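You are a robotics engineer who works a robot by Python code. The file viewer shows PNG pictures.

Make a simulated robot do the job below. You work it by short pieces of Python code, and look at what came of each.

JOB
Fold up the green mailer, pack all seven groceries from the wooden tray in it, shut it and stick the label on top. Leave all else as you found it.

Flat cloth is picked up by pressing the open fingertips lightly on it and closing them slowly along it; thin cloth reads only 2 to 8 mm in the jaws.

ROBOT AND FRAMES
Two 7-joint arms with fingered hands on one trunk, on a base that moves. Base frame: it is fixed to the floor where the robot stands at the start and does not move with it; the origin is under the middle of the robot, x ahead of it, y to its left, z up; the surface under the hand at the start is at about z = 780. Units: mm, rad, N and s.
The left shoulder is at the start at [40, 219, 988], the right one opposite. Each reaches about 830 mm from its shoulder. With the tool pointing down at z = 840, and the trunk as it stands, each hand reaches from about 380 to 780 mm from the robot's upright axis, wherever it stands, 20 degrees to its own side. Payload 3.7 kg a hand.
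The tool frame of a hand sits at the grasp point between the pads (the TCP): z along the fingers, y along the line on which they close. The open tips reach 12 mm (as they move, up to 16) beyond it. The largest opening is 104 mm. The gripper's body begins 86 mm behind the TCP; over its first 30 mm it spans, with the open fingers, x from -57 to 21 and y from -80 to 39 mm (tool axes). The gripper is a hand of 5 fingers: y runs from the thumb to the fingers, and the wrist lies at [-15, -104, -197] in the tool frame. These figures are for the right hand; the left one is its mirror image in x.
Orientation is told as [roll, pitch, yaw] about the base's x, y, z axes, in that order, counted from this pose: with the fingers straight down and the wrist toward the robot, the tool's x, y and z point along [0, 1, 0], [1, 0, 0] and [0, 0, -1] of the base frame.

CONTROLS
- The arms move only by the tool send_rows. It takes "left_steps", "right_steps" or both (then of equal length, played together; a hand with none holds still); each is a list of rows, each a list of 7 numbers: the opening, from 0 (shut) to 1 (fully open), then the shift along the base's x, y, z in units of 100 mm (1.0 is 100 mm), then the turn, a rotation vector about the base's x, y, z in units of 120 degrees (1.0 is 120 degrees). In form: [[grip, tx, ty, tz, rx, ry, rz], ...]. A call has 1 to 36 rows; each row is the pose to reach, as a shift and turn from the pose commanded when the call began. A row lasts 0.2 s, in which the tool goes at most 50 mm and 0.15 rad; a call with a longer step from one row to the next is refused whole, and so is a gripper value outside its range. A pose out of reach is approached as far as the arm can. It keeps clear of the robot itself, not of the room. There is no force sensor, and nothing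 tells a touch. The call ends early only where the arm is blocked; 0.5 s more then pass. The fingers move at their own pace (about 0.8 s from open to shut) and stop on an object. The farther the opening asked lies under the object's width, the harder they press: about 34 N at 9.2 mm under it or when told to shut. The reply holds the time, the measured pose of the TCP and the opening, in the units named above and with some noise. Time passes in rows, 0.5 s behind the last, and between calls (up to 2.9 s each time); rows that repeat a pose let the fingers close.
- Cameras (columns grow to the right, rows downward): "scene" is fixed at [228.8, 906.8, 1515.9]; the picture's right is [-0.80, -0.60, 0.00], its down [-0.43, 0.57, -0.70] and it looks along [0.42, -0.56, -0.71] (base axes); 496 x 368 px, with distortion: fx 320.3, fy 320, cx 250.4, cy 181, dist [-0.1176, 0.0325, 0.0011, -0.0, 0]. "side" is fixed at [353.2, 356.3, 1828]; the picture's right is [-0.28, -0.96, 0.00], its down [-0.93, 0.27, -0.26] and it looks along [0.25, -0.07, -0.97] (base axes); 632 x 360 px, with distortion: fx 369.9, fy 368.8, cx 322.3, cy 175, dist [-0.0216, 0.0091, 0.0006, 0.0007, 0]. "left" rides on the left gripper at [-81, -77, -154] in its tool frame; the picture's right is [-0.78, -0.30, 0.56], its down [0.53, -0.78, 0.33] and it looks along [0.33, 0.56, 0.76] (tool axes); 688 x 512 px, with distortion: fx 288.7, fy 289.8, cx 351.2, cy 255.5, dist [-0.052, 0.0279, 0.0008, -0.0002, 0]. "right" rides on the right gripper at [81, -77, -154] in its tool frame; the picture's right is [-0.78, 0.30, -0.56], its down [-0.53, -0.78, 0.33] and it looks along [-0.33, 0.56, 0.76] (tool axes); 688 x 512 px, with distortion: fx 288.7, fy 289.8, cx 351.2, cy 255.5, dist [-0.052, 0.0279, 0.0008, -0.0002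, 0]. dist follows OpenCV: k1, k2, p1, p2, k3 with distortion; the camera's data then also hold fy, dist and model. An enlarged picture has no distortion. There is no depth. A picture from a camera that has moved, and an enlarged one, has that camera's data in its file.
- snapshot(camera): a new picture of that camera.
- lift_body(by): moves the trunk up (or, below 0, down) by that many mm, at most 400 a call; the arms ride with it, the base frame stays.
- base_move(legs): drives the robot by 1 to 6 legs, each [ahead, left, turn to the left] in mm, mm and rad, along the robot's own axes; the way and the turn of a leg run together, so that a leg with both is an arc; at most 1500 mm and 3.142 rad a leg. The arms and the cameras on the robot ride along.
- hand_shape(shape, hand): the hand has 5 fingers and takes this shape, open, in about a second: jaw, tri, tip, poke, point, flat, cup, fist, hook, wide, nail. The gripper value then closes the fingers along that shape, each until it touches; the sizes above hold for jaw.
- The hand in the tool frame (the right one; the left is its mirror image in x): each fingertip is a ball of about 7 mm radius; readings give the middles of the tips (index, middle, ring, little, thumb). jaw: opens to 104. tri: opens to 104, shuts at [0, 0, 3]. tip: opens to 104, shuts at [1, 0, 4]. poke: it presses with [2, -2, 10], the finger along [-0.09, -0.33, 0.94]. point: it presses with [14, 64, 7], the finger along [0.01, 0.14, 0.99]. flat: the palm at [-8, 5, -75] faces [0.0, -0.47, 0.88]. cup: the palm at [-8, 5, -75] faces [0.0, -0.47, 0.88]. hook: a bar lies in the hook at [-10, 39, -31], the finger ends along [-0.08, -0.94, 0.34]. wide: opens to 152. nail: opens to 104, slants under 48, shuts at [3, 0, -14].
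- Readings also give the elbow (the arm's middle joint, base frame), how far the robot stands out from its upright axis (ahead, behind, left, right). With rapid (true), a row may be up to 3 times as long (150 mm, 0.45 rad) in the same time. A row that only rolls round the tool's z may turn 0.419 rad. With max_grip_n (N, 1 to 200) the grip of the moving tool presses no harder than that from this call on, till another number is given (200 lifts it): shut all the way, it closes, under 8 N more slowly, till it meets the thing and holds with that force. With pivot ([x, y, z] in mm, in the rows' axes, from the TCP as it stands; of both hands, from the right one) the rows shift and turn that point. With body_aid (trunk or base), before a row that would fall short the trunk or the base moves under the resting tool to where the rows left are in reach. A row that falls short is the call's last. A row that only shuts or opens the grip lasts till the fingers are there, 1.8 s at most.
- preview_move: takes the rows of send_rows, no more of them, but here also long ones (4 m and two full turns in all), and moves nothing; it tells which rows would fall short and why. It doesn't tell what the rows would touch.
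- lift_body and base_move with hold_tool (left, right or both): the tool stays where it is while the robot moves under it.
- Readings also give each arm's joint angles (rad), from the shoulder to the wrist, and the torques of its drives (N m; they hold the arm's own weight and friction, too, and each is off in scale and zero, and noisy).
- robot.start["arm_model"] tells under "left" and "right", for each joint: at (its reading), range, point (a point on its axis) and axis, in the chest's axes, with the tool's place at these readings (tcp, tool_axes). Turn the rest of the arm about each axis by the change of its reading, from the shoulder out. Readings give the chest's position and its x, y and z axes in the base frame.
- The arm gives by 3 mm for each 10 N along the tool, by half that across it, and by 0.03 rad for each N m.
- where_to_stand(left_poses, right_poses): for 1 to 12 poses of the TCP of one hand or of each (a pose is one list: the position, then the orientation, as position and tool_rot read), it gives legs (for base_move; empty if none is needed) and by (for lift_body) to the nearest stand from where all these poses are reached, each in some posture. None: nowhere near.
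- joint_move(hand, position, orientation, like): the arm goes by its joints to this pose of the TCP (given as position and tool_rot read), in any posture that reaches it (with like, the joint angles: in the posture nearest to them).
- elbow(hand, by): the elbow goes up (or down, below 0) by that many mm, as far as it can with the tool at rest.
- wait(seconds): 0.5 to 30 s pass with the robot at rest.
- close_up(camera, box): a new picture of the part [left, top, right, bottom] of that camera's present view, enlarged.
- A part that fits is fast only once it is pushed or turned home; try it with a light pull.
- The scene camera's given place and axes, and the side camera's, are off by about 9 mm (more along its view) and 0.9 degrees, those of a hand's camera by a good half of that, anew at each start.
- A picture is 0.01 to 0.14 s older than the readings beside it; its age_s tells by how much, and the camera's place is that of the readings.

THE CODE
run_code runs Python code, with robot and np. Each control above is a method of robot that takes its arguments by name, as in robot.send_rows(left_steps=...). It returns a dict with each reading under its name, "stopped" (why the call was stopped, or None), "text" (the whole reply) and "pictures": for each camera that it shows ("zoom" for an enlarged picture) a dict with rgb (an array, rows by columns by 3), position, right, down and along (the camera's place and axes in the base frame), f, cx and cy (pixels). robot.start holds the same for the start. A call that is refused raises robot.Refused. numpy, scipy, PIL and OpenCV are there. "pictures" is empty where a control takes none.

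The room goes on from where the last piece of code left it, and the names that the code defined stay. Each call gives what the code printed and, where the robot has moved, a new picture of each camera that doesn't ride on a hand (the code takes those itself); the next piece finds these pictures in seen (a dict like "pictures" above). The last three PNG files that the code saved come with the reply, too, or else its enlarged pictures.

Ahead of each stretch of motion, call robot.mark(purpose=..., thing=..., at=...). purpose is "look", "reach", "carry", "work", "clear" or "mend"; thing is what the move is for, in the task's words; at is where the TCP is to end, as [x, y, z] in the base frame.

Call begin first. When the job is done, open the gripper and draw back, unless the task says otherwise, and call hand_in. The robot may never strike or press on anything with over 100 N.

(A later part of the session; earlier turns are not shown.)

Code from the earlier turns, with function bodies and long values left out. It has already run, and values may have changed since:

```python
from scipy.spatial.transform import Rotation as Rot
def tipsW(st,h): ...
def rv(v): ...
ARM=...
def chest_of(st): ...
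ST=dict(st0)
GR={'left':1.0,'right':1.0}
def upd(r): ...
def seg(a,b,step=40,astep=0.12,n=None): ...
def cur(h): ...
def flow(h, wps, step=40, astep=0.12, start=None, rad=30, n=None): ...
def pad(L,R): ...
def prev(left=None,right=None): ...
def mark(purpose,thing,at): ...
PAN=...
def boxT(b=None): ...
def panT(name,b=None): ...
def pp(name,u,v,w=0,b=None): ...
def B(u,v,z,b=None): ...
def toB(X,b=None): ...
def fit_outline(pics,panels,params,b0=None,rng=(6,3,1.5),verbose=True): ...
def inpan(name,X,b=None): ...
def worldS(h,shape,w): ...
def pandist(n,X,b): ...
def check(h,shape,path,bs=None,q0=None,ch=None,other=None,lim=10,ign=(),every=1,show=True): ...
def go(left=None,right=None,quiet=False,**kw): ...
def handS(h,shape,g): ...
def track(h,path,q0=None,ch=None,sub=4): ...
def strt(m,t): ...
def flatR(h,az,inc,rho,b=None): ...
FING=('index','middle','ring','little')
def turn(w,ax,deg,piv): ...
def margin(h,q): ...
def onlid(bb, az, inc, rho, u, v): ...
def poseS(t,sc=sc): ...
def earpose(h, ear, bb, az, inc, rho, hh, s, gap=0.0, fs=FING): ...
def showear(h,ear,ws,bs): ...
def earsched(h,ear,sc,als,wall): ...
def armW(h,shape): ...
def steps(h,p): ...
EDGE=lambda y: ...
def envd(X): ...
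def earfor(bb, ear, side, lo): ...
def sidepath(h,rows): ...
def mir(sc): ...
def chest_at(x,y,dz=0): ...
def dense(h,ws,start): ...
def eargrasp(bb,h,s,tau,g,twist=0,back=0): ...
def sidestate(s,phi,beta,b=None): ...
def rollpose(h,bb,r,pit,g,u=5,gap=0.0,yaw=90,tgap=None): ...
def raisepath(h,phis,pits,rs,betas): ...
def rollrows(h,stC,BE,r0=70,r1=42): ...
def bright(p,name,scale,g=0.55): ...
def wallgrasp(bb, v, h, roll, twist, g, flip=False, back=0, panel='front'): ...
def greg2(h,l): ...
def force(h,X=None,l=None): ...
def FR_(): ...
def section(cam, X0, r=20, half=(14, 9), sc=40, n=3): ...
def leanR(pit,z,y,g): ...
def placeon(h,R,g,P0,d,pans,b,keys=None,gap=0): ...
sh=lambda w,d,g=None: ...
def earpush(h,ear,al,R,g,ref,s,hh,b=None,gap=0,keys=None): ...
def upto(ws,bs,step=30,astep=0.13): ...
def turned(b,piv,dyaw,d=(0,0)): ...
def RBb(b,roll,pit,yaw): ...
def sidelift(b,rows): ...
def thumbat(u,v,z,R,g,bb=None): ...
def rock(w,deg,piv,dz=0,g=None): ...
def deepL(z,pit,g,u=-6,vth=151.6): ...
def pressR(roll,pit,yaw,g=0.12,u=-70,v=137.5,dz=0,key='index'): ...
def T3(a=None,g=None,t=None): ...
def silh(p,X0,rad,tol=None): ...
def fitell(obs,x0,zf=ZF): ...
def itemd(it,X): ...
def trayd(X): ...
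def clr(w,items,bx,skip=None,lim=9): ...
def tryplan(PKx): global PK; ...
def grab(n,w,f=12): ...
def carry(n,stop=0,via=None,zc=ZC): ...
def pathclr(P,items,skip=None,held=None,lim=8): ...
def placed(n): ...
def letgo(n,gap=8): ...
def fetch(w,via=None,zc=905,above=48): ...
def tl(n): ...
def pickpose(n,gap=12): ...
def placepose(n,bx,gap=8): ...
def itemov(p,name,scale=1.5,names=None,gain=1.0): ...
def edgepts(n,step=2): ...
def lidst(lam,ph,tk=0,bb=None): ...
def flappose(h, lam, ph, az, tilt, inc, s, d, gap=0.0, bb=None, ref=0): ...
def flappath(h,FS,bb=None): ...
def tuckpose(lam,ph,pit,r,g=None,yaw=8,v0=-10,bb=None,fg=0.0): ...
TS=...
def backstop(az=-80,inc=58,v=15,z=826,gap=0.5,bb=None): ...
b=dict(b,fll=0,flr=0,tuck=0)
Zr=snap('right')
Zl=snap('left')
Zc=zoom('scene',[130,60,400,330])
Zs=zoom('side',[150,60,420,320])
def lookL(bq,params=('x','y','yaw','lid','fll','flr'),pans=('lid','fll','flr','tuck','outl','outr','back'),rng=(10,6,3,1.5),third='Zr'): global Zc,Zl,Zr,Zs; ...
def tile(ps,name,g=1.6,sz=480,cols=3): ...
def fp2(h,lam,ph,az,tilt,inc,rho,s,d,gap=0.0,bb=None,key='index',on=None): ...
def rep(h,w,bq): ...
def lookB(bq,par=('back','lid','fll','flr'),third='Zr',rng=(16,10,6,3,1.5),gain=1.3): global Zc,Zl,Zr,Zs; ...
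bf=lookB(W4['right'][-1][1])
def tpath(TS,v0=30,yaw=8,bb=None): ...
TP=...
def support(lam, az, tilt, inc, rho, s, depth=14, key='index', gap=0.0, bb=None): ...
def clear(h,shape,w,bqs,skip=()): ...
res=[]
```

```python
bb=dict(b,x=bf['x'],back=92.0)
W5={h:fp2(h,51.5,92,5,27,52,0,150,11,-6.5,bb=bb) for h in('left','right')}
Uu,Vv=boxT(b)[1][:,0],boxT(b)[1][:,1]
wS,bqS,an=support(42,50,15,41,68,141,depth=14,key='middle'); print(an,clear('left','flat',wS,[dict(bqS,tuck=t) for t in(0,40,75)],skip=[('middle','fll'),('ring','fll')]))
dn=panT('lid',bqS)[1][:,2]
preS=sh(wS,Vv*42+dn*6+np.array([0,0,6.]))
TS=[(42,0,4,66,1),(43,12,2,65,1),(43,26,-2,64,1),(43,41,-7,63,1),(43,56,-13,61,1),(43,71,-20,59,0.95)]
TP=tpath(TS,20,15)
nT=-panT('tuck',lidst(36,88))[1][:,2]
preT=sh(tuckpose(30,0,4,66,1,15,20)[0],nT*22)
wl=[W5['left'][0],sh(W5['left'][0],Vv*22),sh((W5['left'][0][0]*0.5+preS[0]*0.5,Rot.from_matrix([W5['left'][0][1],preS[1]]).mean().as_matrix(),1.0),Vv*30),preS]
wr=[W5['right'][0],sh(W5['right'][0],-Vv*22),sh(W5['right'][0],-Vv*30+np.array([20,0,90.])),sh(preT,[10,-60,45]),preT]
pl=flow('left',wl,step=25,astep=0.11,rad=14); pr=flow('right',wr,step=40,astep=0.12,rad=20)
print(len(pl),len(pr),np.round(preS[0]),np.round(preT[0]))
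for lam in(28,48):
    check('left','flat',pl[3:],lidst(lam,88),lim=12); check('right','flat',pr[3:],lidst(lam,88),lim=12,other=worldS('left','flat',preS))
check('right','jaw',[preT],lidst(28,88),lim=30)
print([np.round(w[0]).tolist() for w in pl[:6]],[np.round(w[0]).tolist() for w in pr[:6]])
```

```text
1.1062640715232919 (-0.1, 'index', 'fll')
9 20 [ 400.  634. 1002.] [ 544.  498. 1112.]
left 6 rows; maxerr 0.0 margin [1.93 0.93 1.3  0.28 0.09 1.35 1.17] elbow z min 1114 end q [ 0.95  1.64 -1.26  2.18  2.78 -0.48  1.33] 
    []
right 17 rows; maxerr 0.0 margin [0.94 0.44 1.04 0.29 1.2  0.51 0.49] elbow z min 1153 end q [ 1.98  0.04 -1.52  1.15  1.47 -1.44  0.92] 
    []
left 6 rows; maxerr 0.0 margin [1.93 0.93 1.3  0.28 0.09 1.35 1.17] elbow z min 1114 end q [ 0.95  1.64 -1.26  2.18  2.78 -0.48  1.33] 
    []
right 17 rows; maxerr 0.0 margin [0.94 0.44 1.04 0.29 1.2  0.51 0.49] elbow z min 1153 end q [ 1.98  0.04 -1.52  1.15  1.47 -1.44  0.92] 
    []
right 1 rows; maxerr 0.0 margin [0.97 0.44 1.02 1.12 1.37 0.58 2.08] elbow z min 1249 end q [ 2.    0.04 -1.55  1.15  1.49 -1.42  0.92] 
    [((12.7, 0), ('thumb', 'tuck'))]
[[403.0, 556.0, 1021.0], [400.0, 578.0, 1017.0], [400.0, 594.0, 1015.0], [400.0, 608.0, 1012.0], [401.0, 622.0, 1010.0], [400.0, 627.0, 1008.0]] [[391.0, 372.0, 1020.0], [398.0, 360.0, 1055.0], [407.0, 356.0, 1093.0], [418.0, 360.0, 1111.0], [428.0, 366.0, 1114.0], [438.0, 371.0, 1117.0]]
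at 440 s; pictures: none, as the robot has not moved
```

```python
def gaps(w,bq,p='fll'):
    S=worldS('left','flat',w); return {k:round(float((pandist(p,S[k][:,:3],bq)-S[k][:,3]).min()),1) for k in list(FING)+['thumb']}
for az,inc,rho in[(50,41,68),(55,45,68),(55,45,78),(55,45,85),(58,46,80)]:
    w,bq,an=support(42,az,15,inc,rho,141,depth=14,key='middle'); q=track('left',seg(cur('left'),w,60,0.2),sub=2)[-1][0]
    print(az,inc,rho,round(an),gaps(w,bq),clear('left','flat',w,[dict(bq,tuck=t) for t in(0,40,75)],skip=[(k,'fll') for k in FING]),round(margin('left',q),2))
```

```text
50 41 68 1 {'index': -0.1, 'middle': 19.0, 'ring': 36.9, 'little': 57.2, 'thumb': 30.5} (13.7, 'ring', 'front') 0.26
55 45 68 9 {'index': -0.0, 'middle': 18.4, 'ring': 36.3, 'little': 56.7, 'thumb': 25.7} (13.0, 'ring', 'front') 0.32
55 45 78 7 {'index': -0.1, 'middle': 16.1, 'ring': 32.2, 'little': 51.7, 'thumb': 32.5} (17.5, 'middle', 'spl') 0.3
55 45 85 6 {'index': -0.2, 'middle': 13.8, 'ring': 28.3, 'little': 47.5, 'thumb': 36.9} (18.8, 'middle', 'spl') 0.29
58 46 80 10 {'index': -0.2, 'middle': 15.3, 'ring': 31.2, 'little': 50.7, 'thumb': 31.8} (17.7, 'middle', 'spl') 0.33
at 440 s; pictures: none, as the robot has not moved
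```

```python
SUP=(56,15,44,75,140)
wS,bqS,an=support(42,*SUP,depth=14,key='index'); print(round(an),gaps(wS,bqS),clear('left','flat',wS,[dict(bqS,tuck=t) for t in(0,40,75)],skip=[(k,'fll') for k in FING]))
preS=sh(wS,Vv*42+dn*4+np.array([0,0,8.]))
def first(h,sv):
    w=W5[h][0]; a=seg(cur(h),w,n=2); return a+[sh(w,Vv*sv*7),sh(w,Vv*sv*20)]
aL,aR=first('left',1),first('right',-1)
mid=sh((aL[-1][0]*0.5+preS[0]*0.5,Rot.from_matrix([aL[-1][1],preS[1]]).mean().as_matrix(),1.0),Vv*14)
pl=aL+flow('left',[mid,preS],step=25,astep=0.1,rad=20,start=aL[-1])
pr=aR+flow('right',[sh(aR[-1],-Vv*12+np.array([20,0,85.])),sh(preT,[0,-50,25]),preT],step=42,astep=0.135,rad=30,start=aR[-1])
print(len(pl),len(pr))
for lam in(28,49):
    check('left','flat',pl[3:],lidst(lam,88),lim=9); check('right','flat',pr[3:],lidst(lam,88),lim=9,other=worldS('left','flat',preS))
print(prev(*pad(pl,pr)) if False else '')
```

```text
6 {'index': -0.0, 'middle': 18.0, 'ring': 37.5, 'little': 58.8, 'thumb': 14.9} (14.8, 'ring', 'front')
13 21
left 10 rows; maxerr 0.0 margin [1.81 0.99 1.39 0.22 0.28 1.17 0.93] elbow z min 1099 end q [ 0.94  1.57 -1.17  2.16  2.58 -0.54  1.65] 
    []
right 18 rows; maxerr 0.0 margin [0.96 0.44 1.04 0.08 1.23 0.53 0.22] elbow z min 1110 end q [ 1.98  0.04 -1.52  1.15  1.47 -1.44  0.92] 
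    []
left 10 rows; maxerr 0.0 margin [1.81 0.99 1.39 0.22 0.28 1.17 0.93] elbow z min 1099 end q [ 0.94  1.57 -1.17  2.16  2.58 -0.54  1.65] 
    [((8.6, 9), ('middle', 'fll'))]
right 18 rows; maxerr 0.0 margin [0.96 0.44 1.04 0.08 1.23 0.53 0.22] elbow z min 1110 end q [ 1.98  0.04 -1.52  1.15  1.47 -1.44  0.92] 
    []

at 440 s; pictures: none, as the robot has not moved
```

```python
pr=aR+flow('right',[sh(aR[-1],-Vv*12+np.array([40,0,80.])),sh(preT,[0,-40,20]),preT],step=42,astep=0.135,rad=30,start=aR[-1])
check('right','flat',pr[3:],lidst(28,88),lim=9);check('right','flat',pr[3:],lidst(49,88),lim=9)
if prev(pl,pr):
    mark('reach','front tuck of the lid',preT[0])
    go(pl,pr)
    bf=lookB(lidst(40,88),par=('back','lid'),third='Zl',rng=(30,20,10,6,3,1.5))
```

```text
right 18 rows; maxerr 0.0 margin [0.97 0.44 1.04 0.08 1.24 0.54 0.22] elbow z min 1110 end q [ 1.99  0.04 -1.53  1.15  1.47 -1.44  0.92] 
    []
right 18 rows; maxerr 0.0 margin [0.97 0.44 1.04 0.08 1.24 0.54 0.22] elbow z min 1110 end q [ 1.99  0.04 -1.53  1.15  1.47 -1.44  0.92] 
    []
every row is in reach
left meas [ 409.   619.8 1006.4] meas-cmd [ 0.2  0.5 -0. ] rot err [-0.005 -0.004 -0.003] w 0.1 q [ 0.92  1.57 -1.14  2.17  2.57 -0.54  1.67] elbow [62.2, 962.0, 1109.3]
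right meas [ 543.2  498.5 1110.7] meas-cmd [-0.5  0.1 -0.8] rot err [-0.001  0.002  0.001] w 96.2 q [ 1.98  0.04 -1.51  1.16  1.46 -1.45  0.92] elbow [327.3, 207.1, 1241.3]
321 pts, med res 0.97 {'x': 484.7, 'y': 465.0, 'yaw': -2.6}
441 pts, med res 0.8 {'back': 90.3, 'lid': 26.7}
lambda 27.0
at 445 s; pictures: scene, side, a.png, b.png, c.png
```

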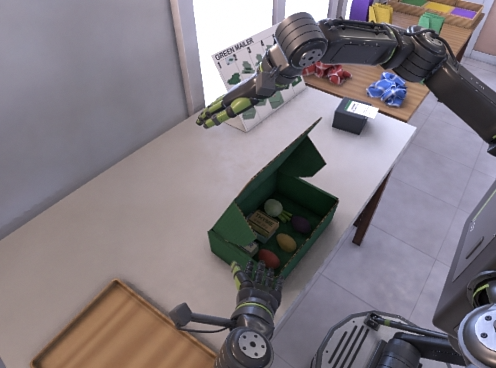

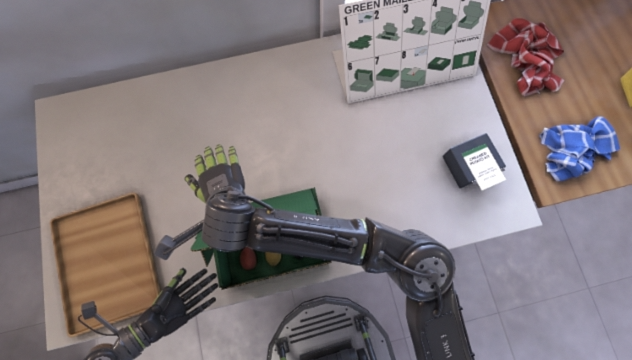

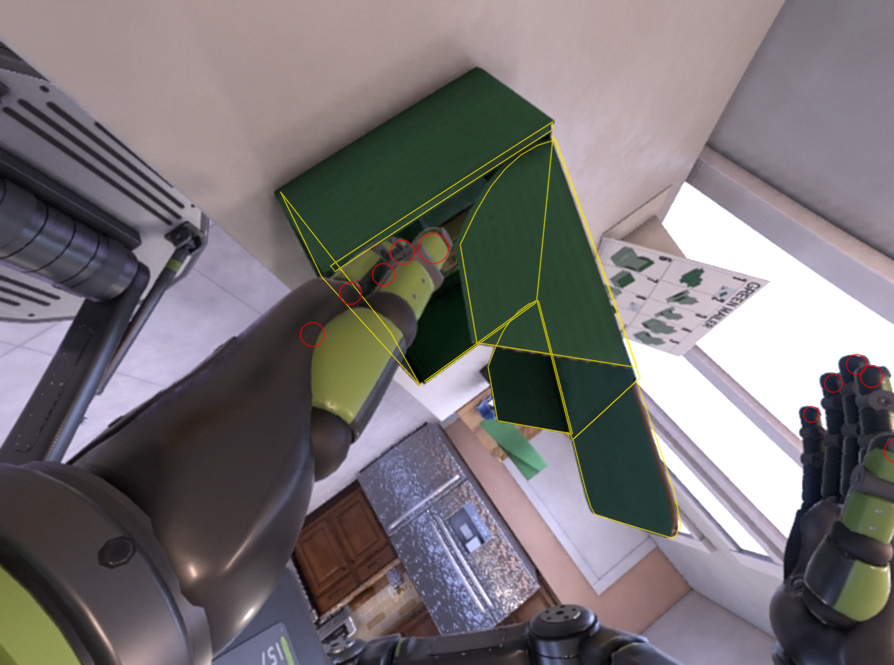

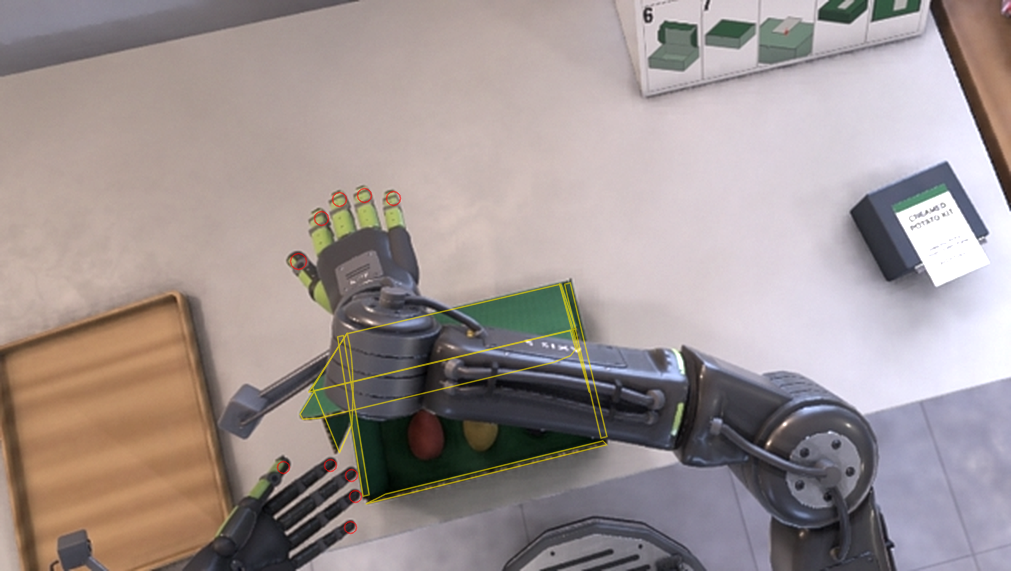

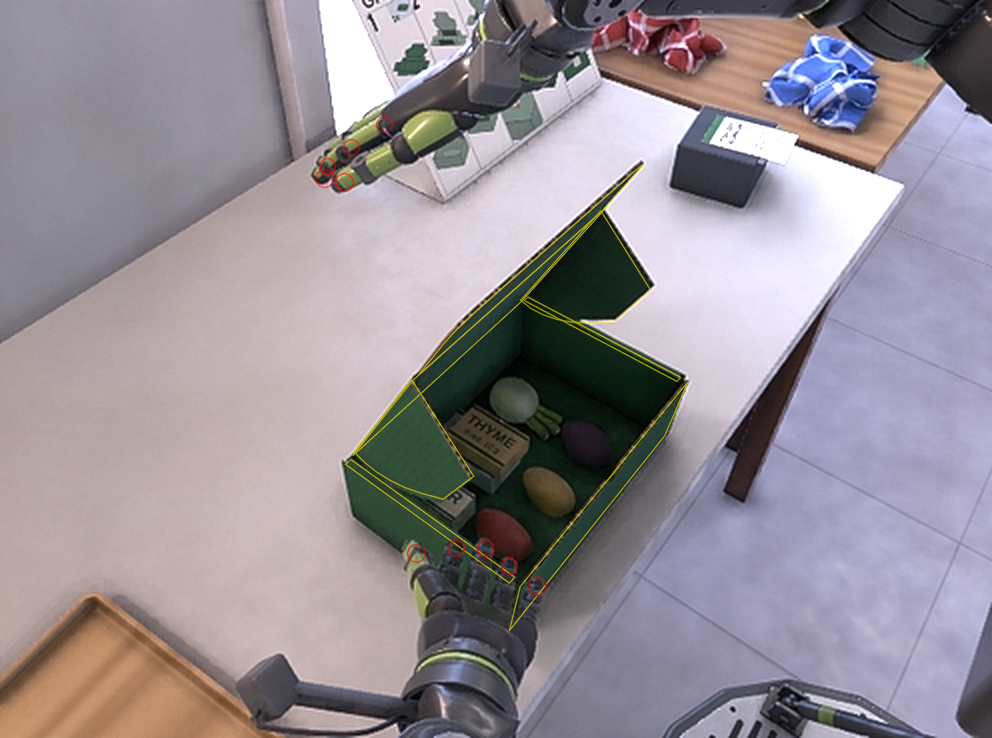

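```python
b1=fit_outline([Zs,Zc,Zr,Zl],['front','outl','outr','spl','spr','back','lid','tuck'],['x','y','yaw','lid','back'],bf,rng=(4,3,1.5))
b1=fit_outline([Zs,Zc,Zr,Zl],['fll','flr','tuck'],['fll','flr','tuck'],b1,rng=(4,3,1.5))
b.update(x=b1['x'],y=b1['y'],yaw=b1['yaw'],back=round(b1['back'],1)); BOX=b
Uu,Vv=boxT(b)[1][:,0],boxT(b)[1][:,1]
SUP=(56,15,45,72,138)
wS,bqS,an=support(36,*SUP,depth=14,key='index'); print(round(an),gaps(wS,bqS),clear('left','flat',wS,[dict(bqS,tuck=t) for t in(0,40,75,100)],skip=[(k,'fll') for k in FING]),np.round(wS[0]))
S=worldS('left','flat',wS); print('index tip in flap',np.round(inpan('fll',S['index'][-1,:3],bqS)-[190,131.5,0],1))
pl=flow('left',[sh(wS,Vv*22),wS],step=16,astep=0.1,rad=14)
check('left','flat',pl,lidst(27,86),lim=12)
TS=[(27,0,4,66,1),(32,0,4,66,1),(37,1,4,66,1),(38,13,2,65,1),(38,27,-1,64,1),(38,42,-5,63,1),(38,57,-10,61,1),(38,72,-17,59,1)]
TP=tpath(TS,20,15); print([np.round(w[0]).tolist() for w,bq in TP],np.round(cur('right')[0]))
check('right','jaw',[w for w,bq in TP],[bq for w,bq in TP],lim=10,ign=[('thumb','tuck')],other=worldS('left','flat',wS))
check('right','jaw',[cur('right')],b1,lim=30)
```

```text
604 pts, med res 0.62 {'x': 486.5, 'y': 464.5, 'yaw': -2.4, 'lid': 25.7, 'back': 91.4}
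277 pts, med res 0.64 {'fll': 85.1, 'flr': 83.9, 'tuck': 0.1}
1 {'index': -0.1, 'middle': 19.5, 'ring': 38.8, 'little': 59.8, 'thumb': 13.2} (13.2, 'thumb', 'fll') [ 407.  574. 1015.]
index tip in flap [123.   92.   14.3]
left 4 rows; maxerr 0.0 margin [1.98 1.01 1.44 0.27 0.36 1.47 1.  ] elbow z min 1093 end q [ 0.98  1.48 -1.13  2.24  2.25 -0.5   2.  ] 
    [((9.4, 3), ('thumb', 'fll'))]
[[531.0, 498.0, 1105.0], [511.0, 499.0, 1094.0], [492.0, 500.0, 1082.0], [478.0, 500.0, 1072.0], [468.0, 501.0, 1062.0], [462.0, 501.0, 1051.0], [460.0, 501.0, 1040.0], [461.0, 500.0, 1032.0]] [ 544.  498. 1112.]
right 8 rows; maxerr 0.0 margin [0.98 0.46 0.9  0.56 1.4  0.54 1.36] elbow z min 1228 end q [ 1.95  0.2  -1.67  1.95  0.96 -1.41  1.65] 
    []
right 1 rows; maxerr 0.0 margin [0.98 0.44 1.06 1.11 1.4  0.55 2.09] elbow z min 1241 end q [ 1.99  0.03 -1.51  1.15  1.46 -1.45  0.91] 
    [((14.4, 0), ('thumb', 'tuck'))]
at 445 s; pictures: none, as the robot has not moved
```

```python
mark('work','front tuck of the lid',TP[5][0][0])
upd(robot.hand_shape(shape='jaw',hand='right')); GR['right']=1.0
pl=flow('left',[sh(wS,Vv*22),wS],step=16,astep=0.1,rad=14)
pr=flow('right',[w for w,bq in TP[:6]],step=11,astep=0.08,rad=8)
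print(len(pl),len(pr),[np.round(w[0]).tolist() for w in pr[:6]])
go(pl,pr)
bf=lookB(dict(TP[5][1],fll=87,flr=87),par=('back','lid','tuck'),third='Zl',rng=(20,10,6,3,1.5))
T=tipsW(ST,'right'); print('thumb',np.round(inpan('tuck',T[4],bf)-[380,0,0],1),force('right',T[4]))
T=tipsW(ST,'left'); print('index',np.round(inpan('fll',T[0],bf)-[190,131.5,0],1),force('left',T[0]))
```

```text
4 11 [[538.0, 498.0, 1108.0], [529.0, 498.0, 1104.0], [520.0, 498.0, 1099.0], [511.0, 499.0, 1094.0], [502.0, 499.0, 1088.0], [493.0, 500.0, 1083.0]]
left meas [ 406.4  574.8 1014.7] meas-cmd [-0.5  1.  -0.1] rot err [-0.008  0.002 -0.003] w 95.8 q [ 0.98  1.47 -1.12  2.24  2.25 -0.5   2.01] elbow [89.9, 955.8, 1091.5]
right meas [ 461.   501.  1050.3] meas-cmd [-0.6  0.2 -0.8] rot err [-0.002  0.004 -0.   ] w 92.4 q [ 1.99  0.18 -1.6   1.76  1.27 -1.4   1.42] elbow [323.5, 164.9, 1240.4]
356 pts, med res 0.96 {'x': 495.2, 'y': 458.8, 'yaw': -6.7}
501 pts, med res 0.64 {'back': 91.5, 'lid': 46.6, 'tuck': 6.3}
lambda 48.0
thumb [61.7 20.5 -7.9] [ 0.6  1.1 -2.7]
index [156.5  74.1  16.1] [ 3.9 -0.5 -2.3]
at 449 s; pictures: scene, side, a.png, b.png, c.png
```

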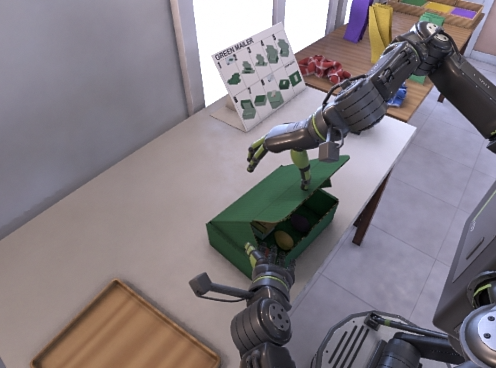

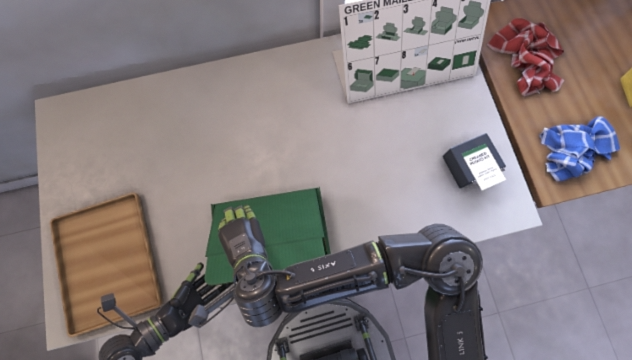

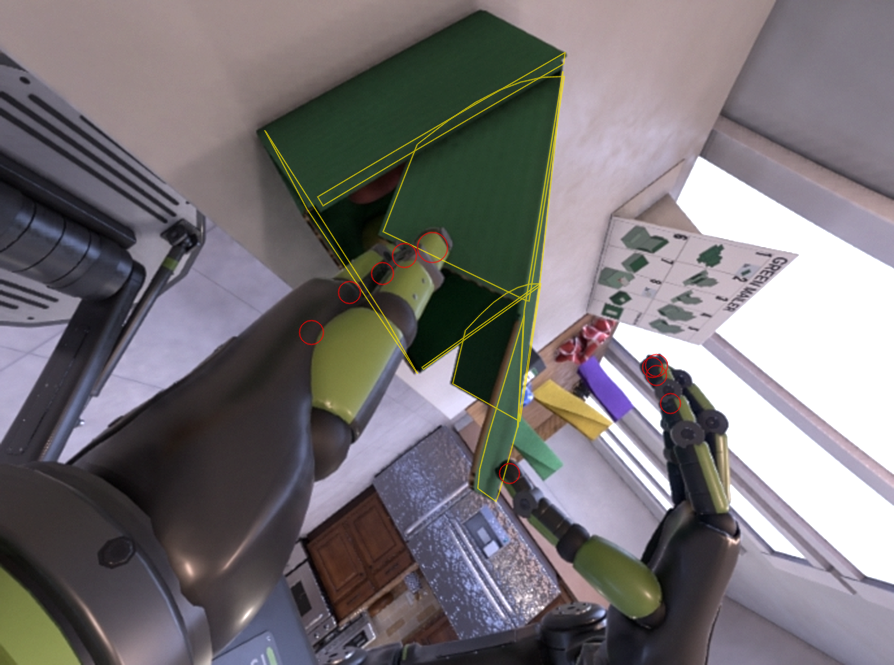

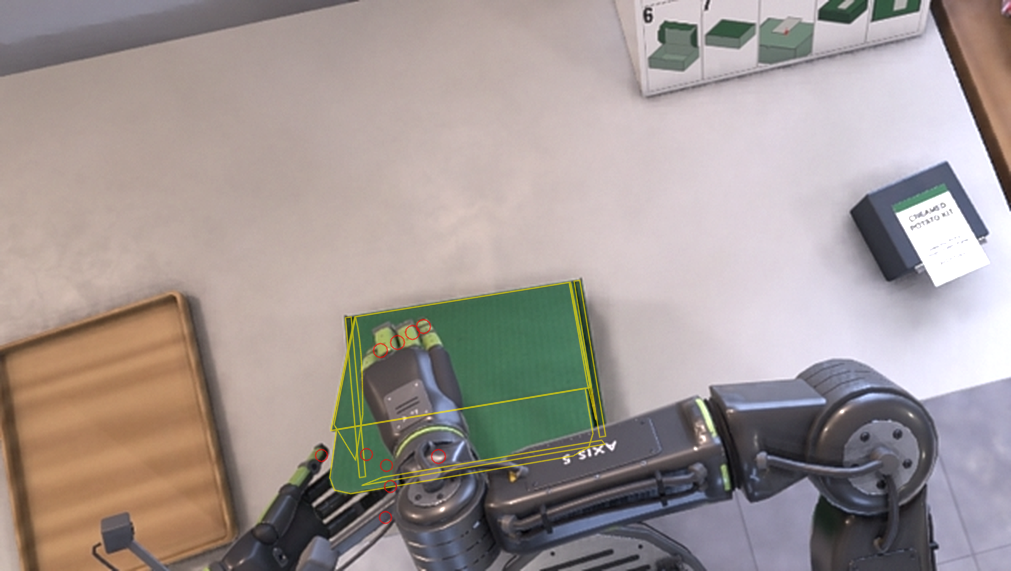

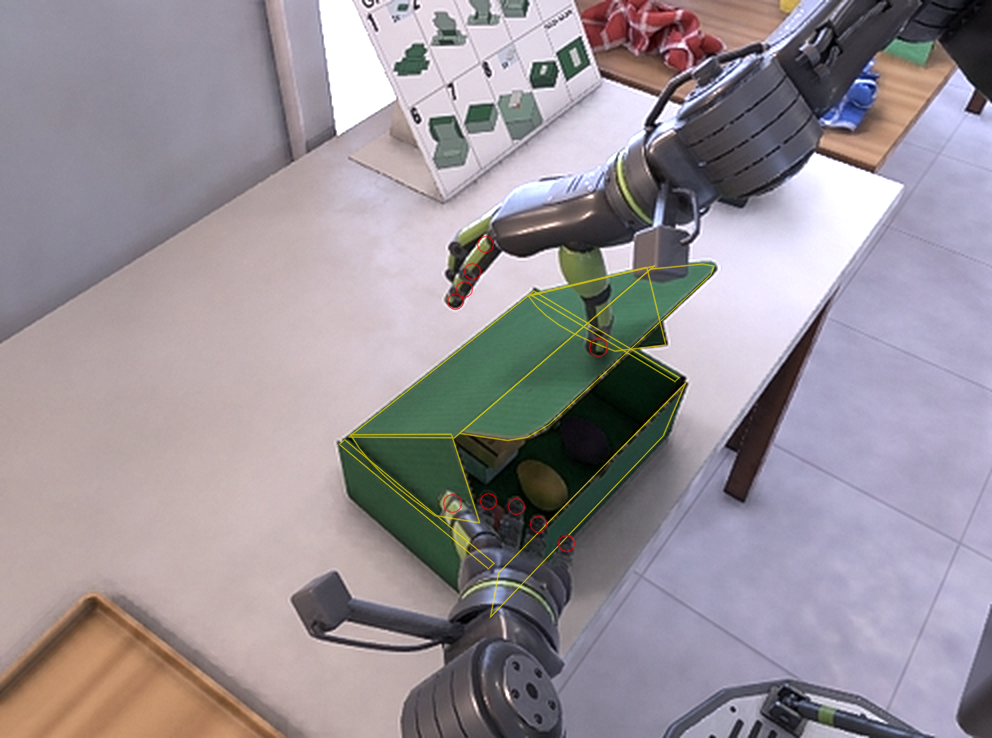

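```python
b1=fit_outline([Zs,Zc,Zr,Zl],['front','outl','outr','spl','spr','back','lid','tuck','fll'],['x','y','yaw','lid','back','tuck'],bf,rng=(4,3,1.5))
b.update(x=b1['x'],y=b1['y'],yaw=b1['yaw'],back=round(b1['back'],1)); BOX=b
Uu,Vv=boxT(b)[1][:,0],boxT(b)[1][:,1]
def lidc(X,bq):
    o,Rm=panT('lid',bq)[:2]; return (np.atleast_2d(X)-pp('lid',190,0,0,bq))@Rm
def blade(lam,ph,az,tilt,inc,rho,s,vtip=112,gap=0.0,bb=None):
    bq=lidst(lam,88,ph,bb); R=flatR('left',-az,inc,rho,bq)@rv([np.radians(tilt),0,0]); S=handS('left','flat',1.0); F=S['index']
    f=R@(F[-1,:3]-F[len(F)//2,:3]); f/=np.linalg.norm(f); Rm=panT('lid',bq)[1]; Vv=Rm[:,1]; dn=Rm[:,2]
    E=pp('lid',190+s,129,0,bq); tip=E+f*(129-vtip)/(-f@Vv)
    for k in np.arange(60,-10,-0.25):
        P=tip+dn*k-R@F[-1,:3]; X=P+F[:,:3]@R.T
        if min((pandist(p,X,bq)-F[:,3]).min() for p in('lid','tuck'))<=gap: break
    return (P,R,1.0),bq,f@Rm
wL=cur('left'); S=worldS('left','flat',wL)
print({k:np.round(lidc(S[k][-1,:3],b1)[0]).tolist() for k in list(FING)+['thumb']})
res=[]
for az in(55,65,75,85):
  for inc in(15,25,35,45):
    for rho in(20,40,60,80):
        w,bq,f=blade(50,6,az,15,inc,rho,191); w2,bq2,f=blade(50,62,az,15,inc,rho,190)
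        if f[2]>0.12: continue
        sk=[('index','lid'),('index','tuck')]
        c=min(clear('left','flat',w,[bq],skip=sk+[('index','fll')]),clear('left','flat',w2,[bq2],skip=sk+[('index','fll')]))
        if c[0]<2: continue
        tr=track('left',seg(cur('left'),w,60,0.2),sub=2); q=tr[-1][0]
        res.append((az,inc,rho,f.round(2).tolist(),c,gaps(w,bq)['index'],gaps(w2,bq2)['index'],round(float(tr[-1][1]),1),round(margin('left',q),2),round(np.degrees(Rot.from_matrix(w[1]@cur('left')[1].T).magnitude()))))
for r in res: print(r)
```

```text
768 pts, med res 0.71 {'x': 495.6, 'y': 458.6, 'yaw': -6.7, 'lid': 46.3, 'back': 91.6, 'tuck': 6.8}
{'index': [153.0, 121.0, 77.0], 'middle': [157.0, 105.0, 97.0], 'ring': [176.0, 101.0, 113.0], 'little': [208.0, 105.0, 122.0], 'thumb': [177.0, 157.0, 42.0]}
(55, 15, 20, [-0.47, -0.87, -0.14], (2.6, 'middle', 'fll'), 2.5, 4.3, 0.0, 0.01, 61)
(55, 15, 40, [-0.47, -0.86, -0.19], (9.1, 'middle', 'tuck'), 2.7, 4.3, 0.0, 0.03, 45)
(55, 25, 20, [-0.56, -0.83, 0.01], (2.4, 'middle', 'fll'), 1.6, 4.4, 0.0, 0.19, 57)
(55, 25, 40, [-0.56, -0.83, -0.04], (7.7, 'middle', 'tuck'), 1.6, 4.3, 0.0, 0.03, 39)
(55, 35, 40, [-0.63, -0.77, 0.1], (6.5, 'middle', 'tuck'), 1.3, 4.3, 0.0, 0.31, 36)
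(65, 15, 40, [-0.35, -0.93, -0.09], (9.9, 'middle', 'fll'), 2.6, 4.8, 0.0, 0.01, 50)
(65, 15, 60, [-0.36, -0.92, -0.14], (2.8, 'middle', 'tuck'), 2.9, 4.7, 0.0, 0.02, 37)
(65, 25, 20, [-0.44, -0.89, 0.1], (2.6, 'middle', 'fll'), 2.2, 4.7, 0.0, 0.22, 64)
(65, 25, 40, [-0.44, -0.9, 0.05], (9.2, 'middle', 'tuck'), 2.1, 4.7, 0.0, 0.08, 46)
(75, 15, 40, [-0.22, -0.98, 0.02], (9.3, 'middle', 'fll'), 2.5, 5.0, 0.0, 0.02, 56)
(75, 15, 60, [-0.23, -0.97, -0.03], (3.7, 'middle', 'tuck'), 2.5, 5.1, 0.0, 0.01, 43)
(75, 25, 60, [-0.34, -0.94, 0.11], (2.9, 'middle', 'tuck'), 2.4, 4.8, 0.0, 0.02, 37)
(85, 15, 60, [-0.1, -0.99, 0.08], (4.3, 'middle', 'tuck'), 2.6, 5.1, 0.0, 0.0, 50)
at 449 s; pictures: none, as the robot has not moved
```

```python
def backstop2(az,inc,tilt,rho,v,z,gap=0.5,bb=None):
    bq=lidst(55,88,0,bb); R=flatR('left',az,inc,rho,bq)@rv([np.radians(tilt),0,0]); S=handS('left','flat',1.0); A=np.vstack([S[k] for k in FING]); Uu=boxT(bq)[1][:,0]
    for k in np.arange(70,-10,-0.25):
        P=B(100+k,v,z,bq)-R@S['middle'][-1,:3]
        if (pandist('back',P+A[:,:3]@R.T,bq)-A[:,3]).min()<=gap: break
    return (P,R,1.0),bq
res=[]
for az in(-85,-75,-65):
  for inc in(45,55,65):
    for tilt in(8,16,24):
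      for rho in(0,-12):
        w,bq=backstop2(az,inc,tilt,rho,35,835); S=worldS('left','flat',w)
        g={k:round(float((pandist('back',S[k][:,:3],bq)-S[k][:,3]).min()),1) for k in FING}; tg=[round(float(pandist('back',S[k][-1:,:3],bq)[0]-7),1) for k in FING[:3]]
        if min(tg)>2.5: continue
        c=min(clear('left','flat',w,[lidst(l,88)],skip=[(k,'back') for k in FING]) for l in(48,89))
        mid=(B(60,230,960),w[1],1.0); tr=track('left',seg(cur('left'),mid,60,0.2)+seg(mid,w,60,0.2),sub=2); q=tr[-1][0]
        print(az,inc,tilt,rho,list(g.values()),tg,c,round(float(tr[-1][1]),1),round(margin('left',q),2),q.round(1).tolist())
```

```text
-85 45 8 -12 [0.4, 4.5, 6.1, 2.9] [1.8, 6.0, 8.4] (0.9, 'index', 'lid') 0.0 0.22 [1.2, 0.3, -0.8, 0.6, 1.6, -1.8, -0.1]
-85 45 16 -12 [0.4, 3.3, 6.9, 6.8] [0.4, 3.3, 6.9] (2.6, 'index', 'lid') 15.9 0.11 [1.3, 0.1, -0.8, 0.3, 1.5, -1.9, -0.2]
-85 45 24 0 [4.9, 1.3, 1.5, 0.5] [4.9, 1.3, 1.5] (9.7, 'index', 'lid') 55.3 0.0 [1.4, 0.2, -1.0, 0.3, 1.8, -2.0, -0.0]
-85 45 24 -12 [0.3, 1.8, 6.7, 10.1] [0.3, 1.8, 6.7] (5.2, 'index', 'lid') 46.2 0.02 [1.4, 0.1, -0.8, 0.3, 1.5, -2.0, -0.2]
-85 55 8 -12 [0.5, 4.7, 6.5, 3.2] [1.6, 5.5, 7.9] (1.0, 'index', 'lid') 0.0 0.25 [1.3, 0.3, -1.0, 0.7, 1.7, -1.8, 0.1]
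-85 55 16 -12 [0.5, 3.0, 6.7, 6.8] [0.5, 3.0, 6.7] (3.0, 'index', 'lid') 11.5 0.12 [1.4, 0.1, -1.0, 0.3, 1.6, -1.9, -0.1]
-85 55 24 0 [4.9, 1.0, 1.3, 0.5] [4.9, 1.0, 1.3] (10.0, 'index', 'lid') 45.6 0.04 [1.4, 0.1, -1.0, 0.4, 1.7, -2.0, 0.1]
-85 55 24 -12 [0.4, 1.5, 6.5, 10.1] [0.4, 1.5, 6.5] (5.6, 'index', 'lid') 54.0 0.0 [1.4, 0.2, -1.1, 0.3, 1.7, -2.0, -0.1]
-85 65 8 -12 [0.3, 4.4, 6.5, 3.3] [1.0, 4.8, 7.2] (0.9, 'index', 'lid') 40.6 0.03 [1.5, 0.0, -1.6, 0.1, 2.1, -1.8, -0.2]
-85 65 16 -12 [0.5, 2.8, 6.5, 6.9] [0.5, 2.8, 6.5] (3.4, 'index', 'lid') 10.3 0.11 [1.5, 0.0, -1.2, 0.2, 1.6, -1.9, -0.1]
-85 65 24 0 [4.6, 0.5, 0.9, 0.4] [4.6, 0.5, 0.9] (8.4, 'little', 'lid') 45.0 0.02 [1.4, 0.1, -1.0, 0.4, 1.6, -2.0, 0.2]
-85 65 24 -12 [0.4, 1.3, 6.3, 10.3] [0.4, 1.3, 6.3] (6.3, 'index', 'lid') 45.5 0.04 [1.5, 0.1, -1.2, 0.4, 1.7, -2.0, 0.0]
-75 45 24 -12 [2.1, 1.8, 2.8, 0.4] [2.1, 1.8, 2.8] (4.7, 'index', 'lid') 19.4 0.08 [1.3, 0.2, -0.8, 0.3, 1.5, -1.9, -0.1]
-75 55 24 -12 [2.8, 1.5, 2.3, 0.4] [2.8, 1.5, 2.3] (6.2, 'index', 'lid') 19.4 0.08 [1.4, 0.1, -1.0, 0.2, 1.6, -1.9, 0.0]
-75 65 24 -12 [3.0, 0.8, 1.6, 0.3] [3.0, 0.8, 1.6] (6.1, 'little', 'lid') 25.9 0.07 [1.5, 0.1, -1.2, 0.3, 1.6, -1.9, 0.2]
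at 449 s; pictures: none, as the robot has not moved
```

```python
for az,inc,tilt,rho,v,z in[(-87,50,10,-7,30,832),(-87,48,11,-6,35,830),(-88,46,10,-6,35,832),(-90,50,8,-6,30,832),(-90,45,8,-6,25,832)]:
    w,bq=backstop2(az,inc,tilt,rho,v,z,bb=dict(b,back=90)); S=worldS('left','flat',w)
    g={k:round(float((pandist('back',S[k][:,:3],bq)-S[k][:,3]).min()),1) for k in FING}; tg=[round(float(pandist('back',S[k][-1:,:3],bq)[0]-7),1) for k in FING]
    c=min(clear('left','flat',w,[lidst(l,88,0,dict(b,back=90))],skip=[(k,'back') for k in FING]) for l in(48,89))
    mid=(B(60,230,960),w[1],1.0); tr=track('left',seg(cur('left'),mid,60,0.2)+seg(mid,w,60,0.2),sub=2); q=tr[-1][0]
    print(az,inc,tilt,rho,list(g.values()),tg,c,round(float(tr[-1][1]),1),round(margin('left',q),2),q.round(2).tolist(),[np.round(toB(S[k][-1,:3],bq)).tolist() for k in FING])
print(ARM['left']['rg'])
bb=dict(b,back=90.5)
TS6=[(58,7,-7,62,1),(68,7,-10,62,1),(79,7,-13,62,1),(89,7,-18,62,1),(88.2,30,-26,62,1),(86.6,50,-32,62,1),(83.3,70,-34,62,1),(79,82,-34,62,1),(72.5,92,-34,61,1),(64,100,-35,60,0.9),(62,104,-37,58,0.8),(66,103,-40,56,None),(70,101,-40,54,None)]
TP=[tuckpose(l,p,pi,r,g,15,min(20+5*(i+1),40),bb) for i,(l,p,pi,r,g) in enumerate(TS6)]
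print([(np.round(w[0]).tolist(),round(float(w[2]),2)) for w,bq in TP])
wB,_=backstop2(-88,47,10,-6,32,832,bb=bb)
check('right','jaw',[w for w,bq in TP],[bq for w,bq in TP],lim=12,ign=[('thumb','tuck')],other=worldS('left','flat',wB))
```

```text
-87 50 10 -7 [0.3, 3.4, 4.9, 1.1] [0.8, 3.5, 5.3, 1.6] (0.8, 'index', 'lid') 0.0 0.2 [1.35, 0.18, -1.0, 0.41, 1.68, -1.81, -0.05] [[106.0, 18.0, 855.0], [109.0, 30.0, 832.0], [110.0, 53.0, 825.0], [107.0, 86.0, 830.0]]
-87 48 11 -6 [0.4, 2.8, 4.2, 0.5] [0.6, 2.8, 4.3, 0.7] (1.3, 'index', 'lid') 0.4 0.12 [1.39, 0.1, -0.87, 0.16, 1.55, -1.85, -0.19] [[106.0, 24.0, 854.0], [108.0, 35.0, 830.0], [109.0, 58.0, 822.0], [106.0, 91.0, 827.0]]
-88 46 10 -6 [0.4, 3.3, 4.8, 1.2] [0.7, 3.3, 5.0, 1.6] (1.0, 'index', 'lid') 1.0 0.05 [1.41, 0.08, -0.9, 0.09, 1.59, -1.85, -0.26] [[106.0, 25.0, 856.0], [108.0, 35.0, 832.0], [110.0, 58.0, 823.0], [107.0, 91.0, 826.0]]
-90 50 8 -6 [0.5, 4.1, 6.1, 2.8] [1.0, 4.3, 6.5, 3.3] (1.0, 'index', 'lid') 0.0 0.19 [1.34, 0.17, -0.93, 0.39, 1.62, -1.82, -0.08] [[106.0, 18.0, 855.0], [110.0, 30.0, 832.0], [112.0, 53.0, 825.0], [109.0, 86.0, 830.0]]
-90 45 8 -6 [0.5, 4.1, 6.1, 2.8] [1.0, 4.3, 6.5, 3.3] (1.0, 'index', 'lid') 0.0 0.18 [1.35, 0.14, -0.88, 0.26, 1.62, -1.83, -0.18] [[106.0, 15.0, 856.0], [110.0, 25.0, 832.0], [112.0, 47.0, 823.0], [109.0, 81.0, 825.0]]
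[[-1.15192  2.96706]
 [-0.40143  2.56563]
 [-2.56563  2.56563]
 [ 0.03491  2.51327]
 [-2.86234  2.86234]
 [-2.00713  2.00713]
 [-3.00197  3.00197]]
[([439.0, 506.0, 1019.0], 1.0), ([419.0, 513.0, 983.0], 1.0), ([405.0, 519.0, 939.0], 1.0), ([400.0, 525.0, 900.0], 1.0), ([400.0, 524.0, 887.0], 1.0), ([407.0, 522.0, 880.0], 1.0), ([420.0, 520.0, 880.0], 1.0), ([429.0, 519.0, 890.0], 1.0), ([438.0, 518.0, 910.0], 1.0), ([443.0, 516.0, 935.0], 0.9), ([444.0, 515.0, 941.0], 0.8), ([431.0, 514.0, 925.0], 0.58), ([428.0, 514.0, 914.0], 0.58)]
right 13 rows; maxerr 0.0 margin [0.99 0.24 0.42 0.42 1.69 0.22 0.68] elbow z min 1156 end q [ 1.81 -0.15 -2.14  2.08  0.39 -1.79  2.32] 
    [((-2.9, 8), ('thumb', 'front')), ((-0.7, 12), ('index', 'lid')), ((1.0, 12), ('middle', 'lid')), ((5.4, 12), ('ring', 'lid'))]
at 449 s; pictures: none, as the robot has not moved
```

```python
wB,_=backstop2(-89,50,8,-6,25,832,gap=1.5,bb=bb)
w0=cur('left'); S=worldS('left','flat',w0); f=S['index'][-1,:3]-S['index'][len(S['index'])//2,:3]; f/=np.linalg.norm(f)
def attipL(X,R): return (X-R@handS('left','flat',1.0)['middle'][-1,:3],R,1.0)
w1=sh(w0,-f*48+Vv*10)
R2=flatR('left',-60,47,35,bb)@rv([np.radians(12),0,0]); w2=attipL(B(25,180,915,bb),R2)
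R3=flatR('left',-76,50,6,bb)@rv([np.radians(9),0,0]); w3=attipL(B(122,120,895,bb),R3)
w4=sh(wB,Uu*7+Vv*18+np.array([0,0,22.]))
pl=flow('left',[w1,w2,w3,w4,wB],step=36,astep=0.13,rad=24)
TS6=[(58,7,-7,62,1),(68,7,-10,62,1),(79,7,-13,62,1),(89,7,-18,62,1),(88.2,30,-26,62,1),(86.6,50,-32,62,1),(83.3,70,-34,62,1),(79,82,-34,62,1),(72.5,92,-34,61,1),(64,100,-35,60,0.9),(62,104,-37,58,0.8),(66,103,-40,56,None),(70,101,-40,54,None)]
TP=[tuckpose(l,p,pi,r,g,15,min(20+3*(i+1),30),bb) for i,(l,p,pi,r,g) in enumerate(TS6)]
pr=[cur('right')]*2+flow('right',[w for w,bq in TP[:4]],step=16,astep=0.08,rad=16)
print(len(pl),len(pr))
check('left','flat',pl[1:],dict(b1),lim=9); check('left','flat',pl[3:],lidst(89,88,7,bb),lim=9,other=worldS('right','jaw',TP[3][0]))
print([round(float(min((pandist('back',v[:,:3],bb)-v[:,3]).min() for v in worldS('left','flat',w).values())),1) for w in pl])
prev(pl,pr)
```

```text
18 14
left 17 rows; maxerr 0.0 margin [1.53 0.61 1.34 0.33 0.35 0.21 1.24] elbow z min 1053 end q [ 1.38  0.23 -1.23  0.47  1.91 -1.73 -0.03] 
    [((3.2, 16), ('index', 'back')), ((3.4, 13), ('little', 'outl')), ((3.7, 16), ('little', 'back')), ((3.8, 16), ('index', 'lid')), ((6.0, 16), ('little', 'lid')), ((6.0, 16), ('middle', 'back')), ((6.8, 13), ('little', 'spl')), ((7.0, 13), ('little', 'inl')), ((7.1, 13), ('little', 'ebl')), ((7.4, 16), ('ring', 'back')), ((8.1, 16), ('middle', 'lid'))]
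left 15 rows; maxerr 0.0 margin [1.53 0.61 1.35 0.35 0.43 0.21 1.42] elbow z min 1052 end q [ 1.38  0.22 -1.22  0.47  1.9  -1.74 -0.03] 
    [((1.5, 14), ('index', 'back')), ((2.5, 14), ('little', 'back')), ((3.0, 14), ('index', 'lid')), ((3.4, 11), ('little', 'outl')), ((4.7, 14), ('middle', 'back')), ((5.1, 14), ('little', 'lid')), ((5.3, 11), ('little', 'ebl')), ((6.3, 14), ('ring', 'back')), ((6.8, 11), ('little', 'spl')), ((7.0, 11), ('little', 'inl')), ((7.1, 14), ('middle', 'lid')), ((8.5, 14), ('ring', 'lid'))]
[176.1, 187.9, 167.5, 147.1, 127.7, 109.7, 93.5, 76.1, 57.1, 39.3, 24.8, 18.5, 11.1, 12.5, 3.5, 7.0, 5.1, 1.5]
every row is in reach
at 453 s; pictures: scene, side
```

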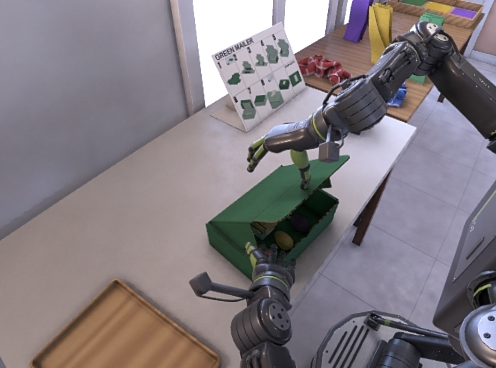

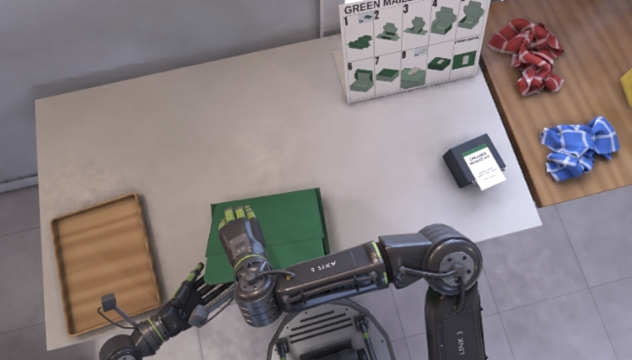

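```python
w3=attipL(B(124,105,915,bb),R3); w4=sh(wB,Uu*7+Vv*8+np.array([0,0,34.]))
pl=flow('left',[w1,w2,w3,w4,wB],step=36,astep=0.13,rad=20)
check('left','flat',pl[3:],lidst(89,88,7,bb),lim=9); check('left','flat',pl[3:],lidst(48,88,7,bb),lim=9)
print([round(float(min((pandist(n,v[:,:3],bb)-v[:,3]).min() for v in worldS('left','flat',w).values() for n in('back','outl'))),1) for w in pl])
pr=[cur('right')]*2+flow('right',[w for w,bq in TP[:4]],step=16,astep=0.08,rad=16,n=len(pl)-3)
if prev(pl,pr):
    mark('work','lid and front tuck, left hand backing the box',TP[3][0][0])
    go(pl,pr)
    bf=lookB(TP[3][1],par=('back','lid','tuck'),third='Zr',rng=(10,6,3,1.5))
    T=tipsW(ST,'right'); print('thumb',np.round(inpan('tuck',T[4],bf)-[380,0,0],1),force('right',T[4]))
    T=tipsW(ST,'left'); print('left',np.round([toB(t,bf) for t in T],1).tolist())
```

```text
left 15 rows; maxerr 0.0 margin [1.51 0.61 1.35 0.38 0.43 0.21 1.42] elbow z min 1054 end q [ 1.38  0.22 -1.22  0.47  1.9  -1.74 -0.03] 
    [((1.5, 14), ('index', 'back')), ((2.5, 14), ('little', 'back')), ((3.0, 14), ('index', 'lid')), ((4.7, 14), ('middle', 'back')), ((5.1, 14), ('little', 'lid')), ((6.3, 14), ('ring', 'back')), ((7.1, 14), ('middle', 'lid')), ((8.5, 14), ('ring', 'lid'))]
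left 15 rows; maxerr 0.0 margin [1.51 0.61 1.35 0.38 0.43 0.21 1.42] elbow z min 1054 end q [ 1.38  0.22 -1.22  0.47  1.9  -1.74 -0.03] 
    [((1.5, 14), ('index', 'back')), ((2.0, 14), ('index', 'lid')), ((2.5, 14), ('little', 'back')), ((4.1, 14), ('little', 'lid')), ((4.7, 14), ('middle', 'back')), ((6.3, 14), ('middle', 'lid')), ((6.3, 14), ('ring', 'back')), ((7.6, 14), ('ring', 'lid')), ((8.9, 14), ('palm', 'lid'))]
[41.0, 52.2, 48.1, 45.1, 44.9, 45.6, 46.0, 43.5, 37.0, 32.9, 27.3, 25.2, 28.2, 22.3, 11.1, 8.9, 4.8, 1.5]
every row is in reach
left meas [532.8 524.5 889.8] meas-cmd [1.  1.6 0.7] rot err [-0.001  0.002 -0.   ] w 0.0 q [ 1.36  0.24 -1.18  0.5   1.87 -1.74 -0.02] elbow [348.5, 695.0, 1055.9]
right meas [398.1 515.1 900.5] meas-cmd [-0.3  0.3  0.1] rot err [-0.     0.008 -0.001] w 90.2 q [ 1.79 -0.02 -1.92  2.09  0.72 -1.58  2.1 ] elbow [348.9, 230.6, 1176.4]
460 pts, med res 1.38 {'x': 495.2, 'y': 461.8, 'yaw': -8.5}
194 pts, med res 0.93 {'back': 90.9, 'lid': 83.5, 'tuck': 18.1}
lambda 84.4
thumb [59.9 24.6 -2.8] [ 0.2  0.2 -2.1]
left [[102.7, 17.7, 855.6], [105.1, 26.7, 832.6], [110.2, 48.6, 825.8], [107.9, 82.6, 830.4], [96.9, 24.5, 907.9]]
at 460 s; pictures: scene, side, a.png, b.png, c.png
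```

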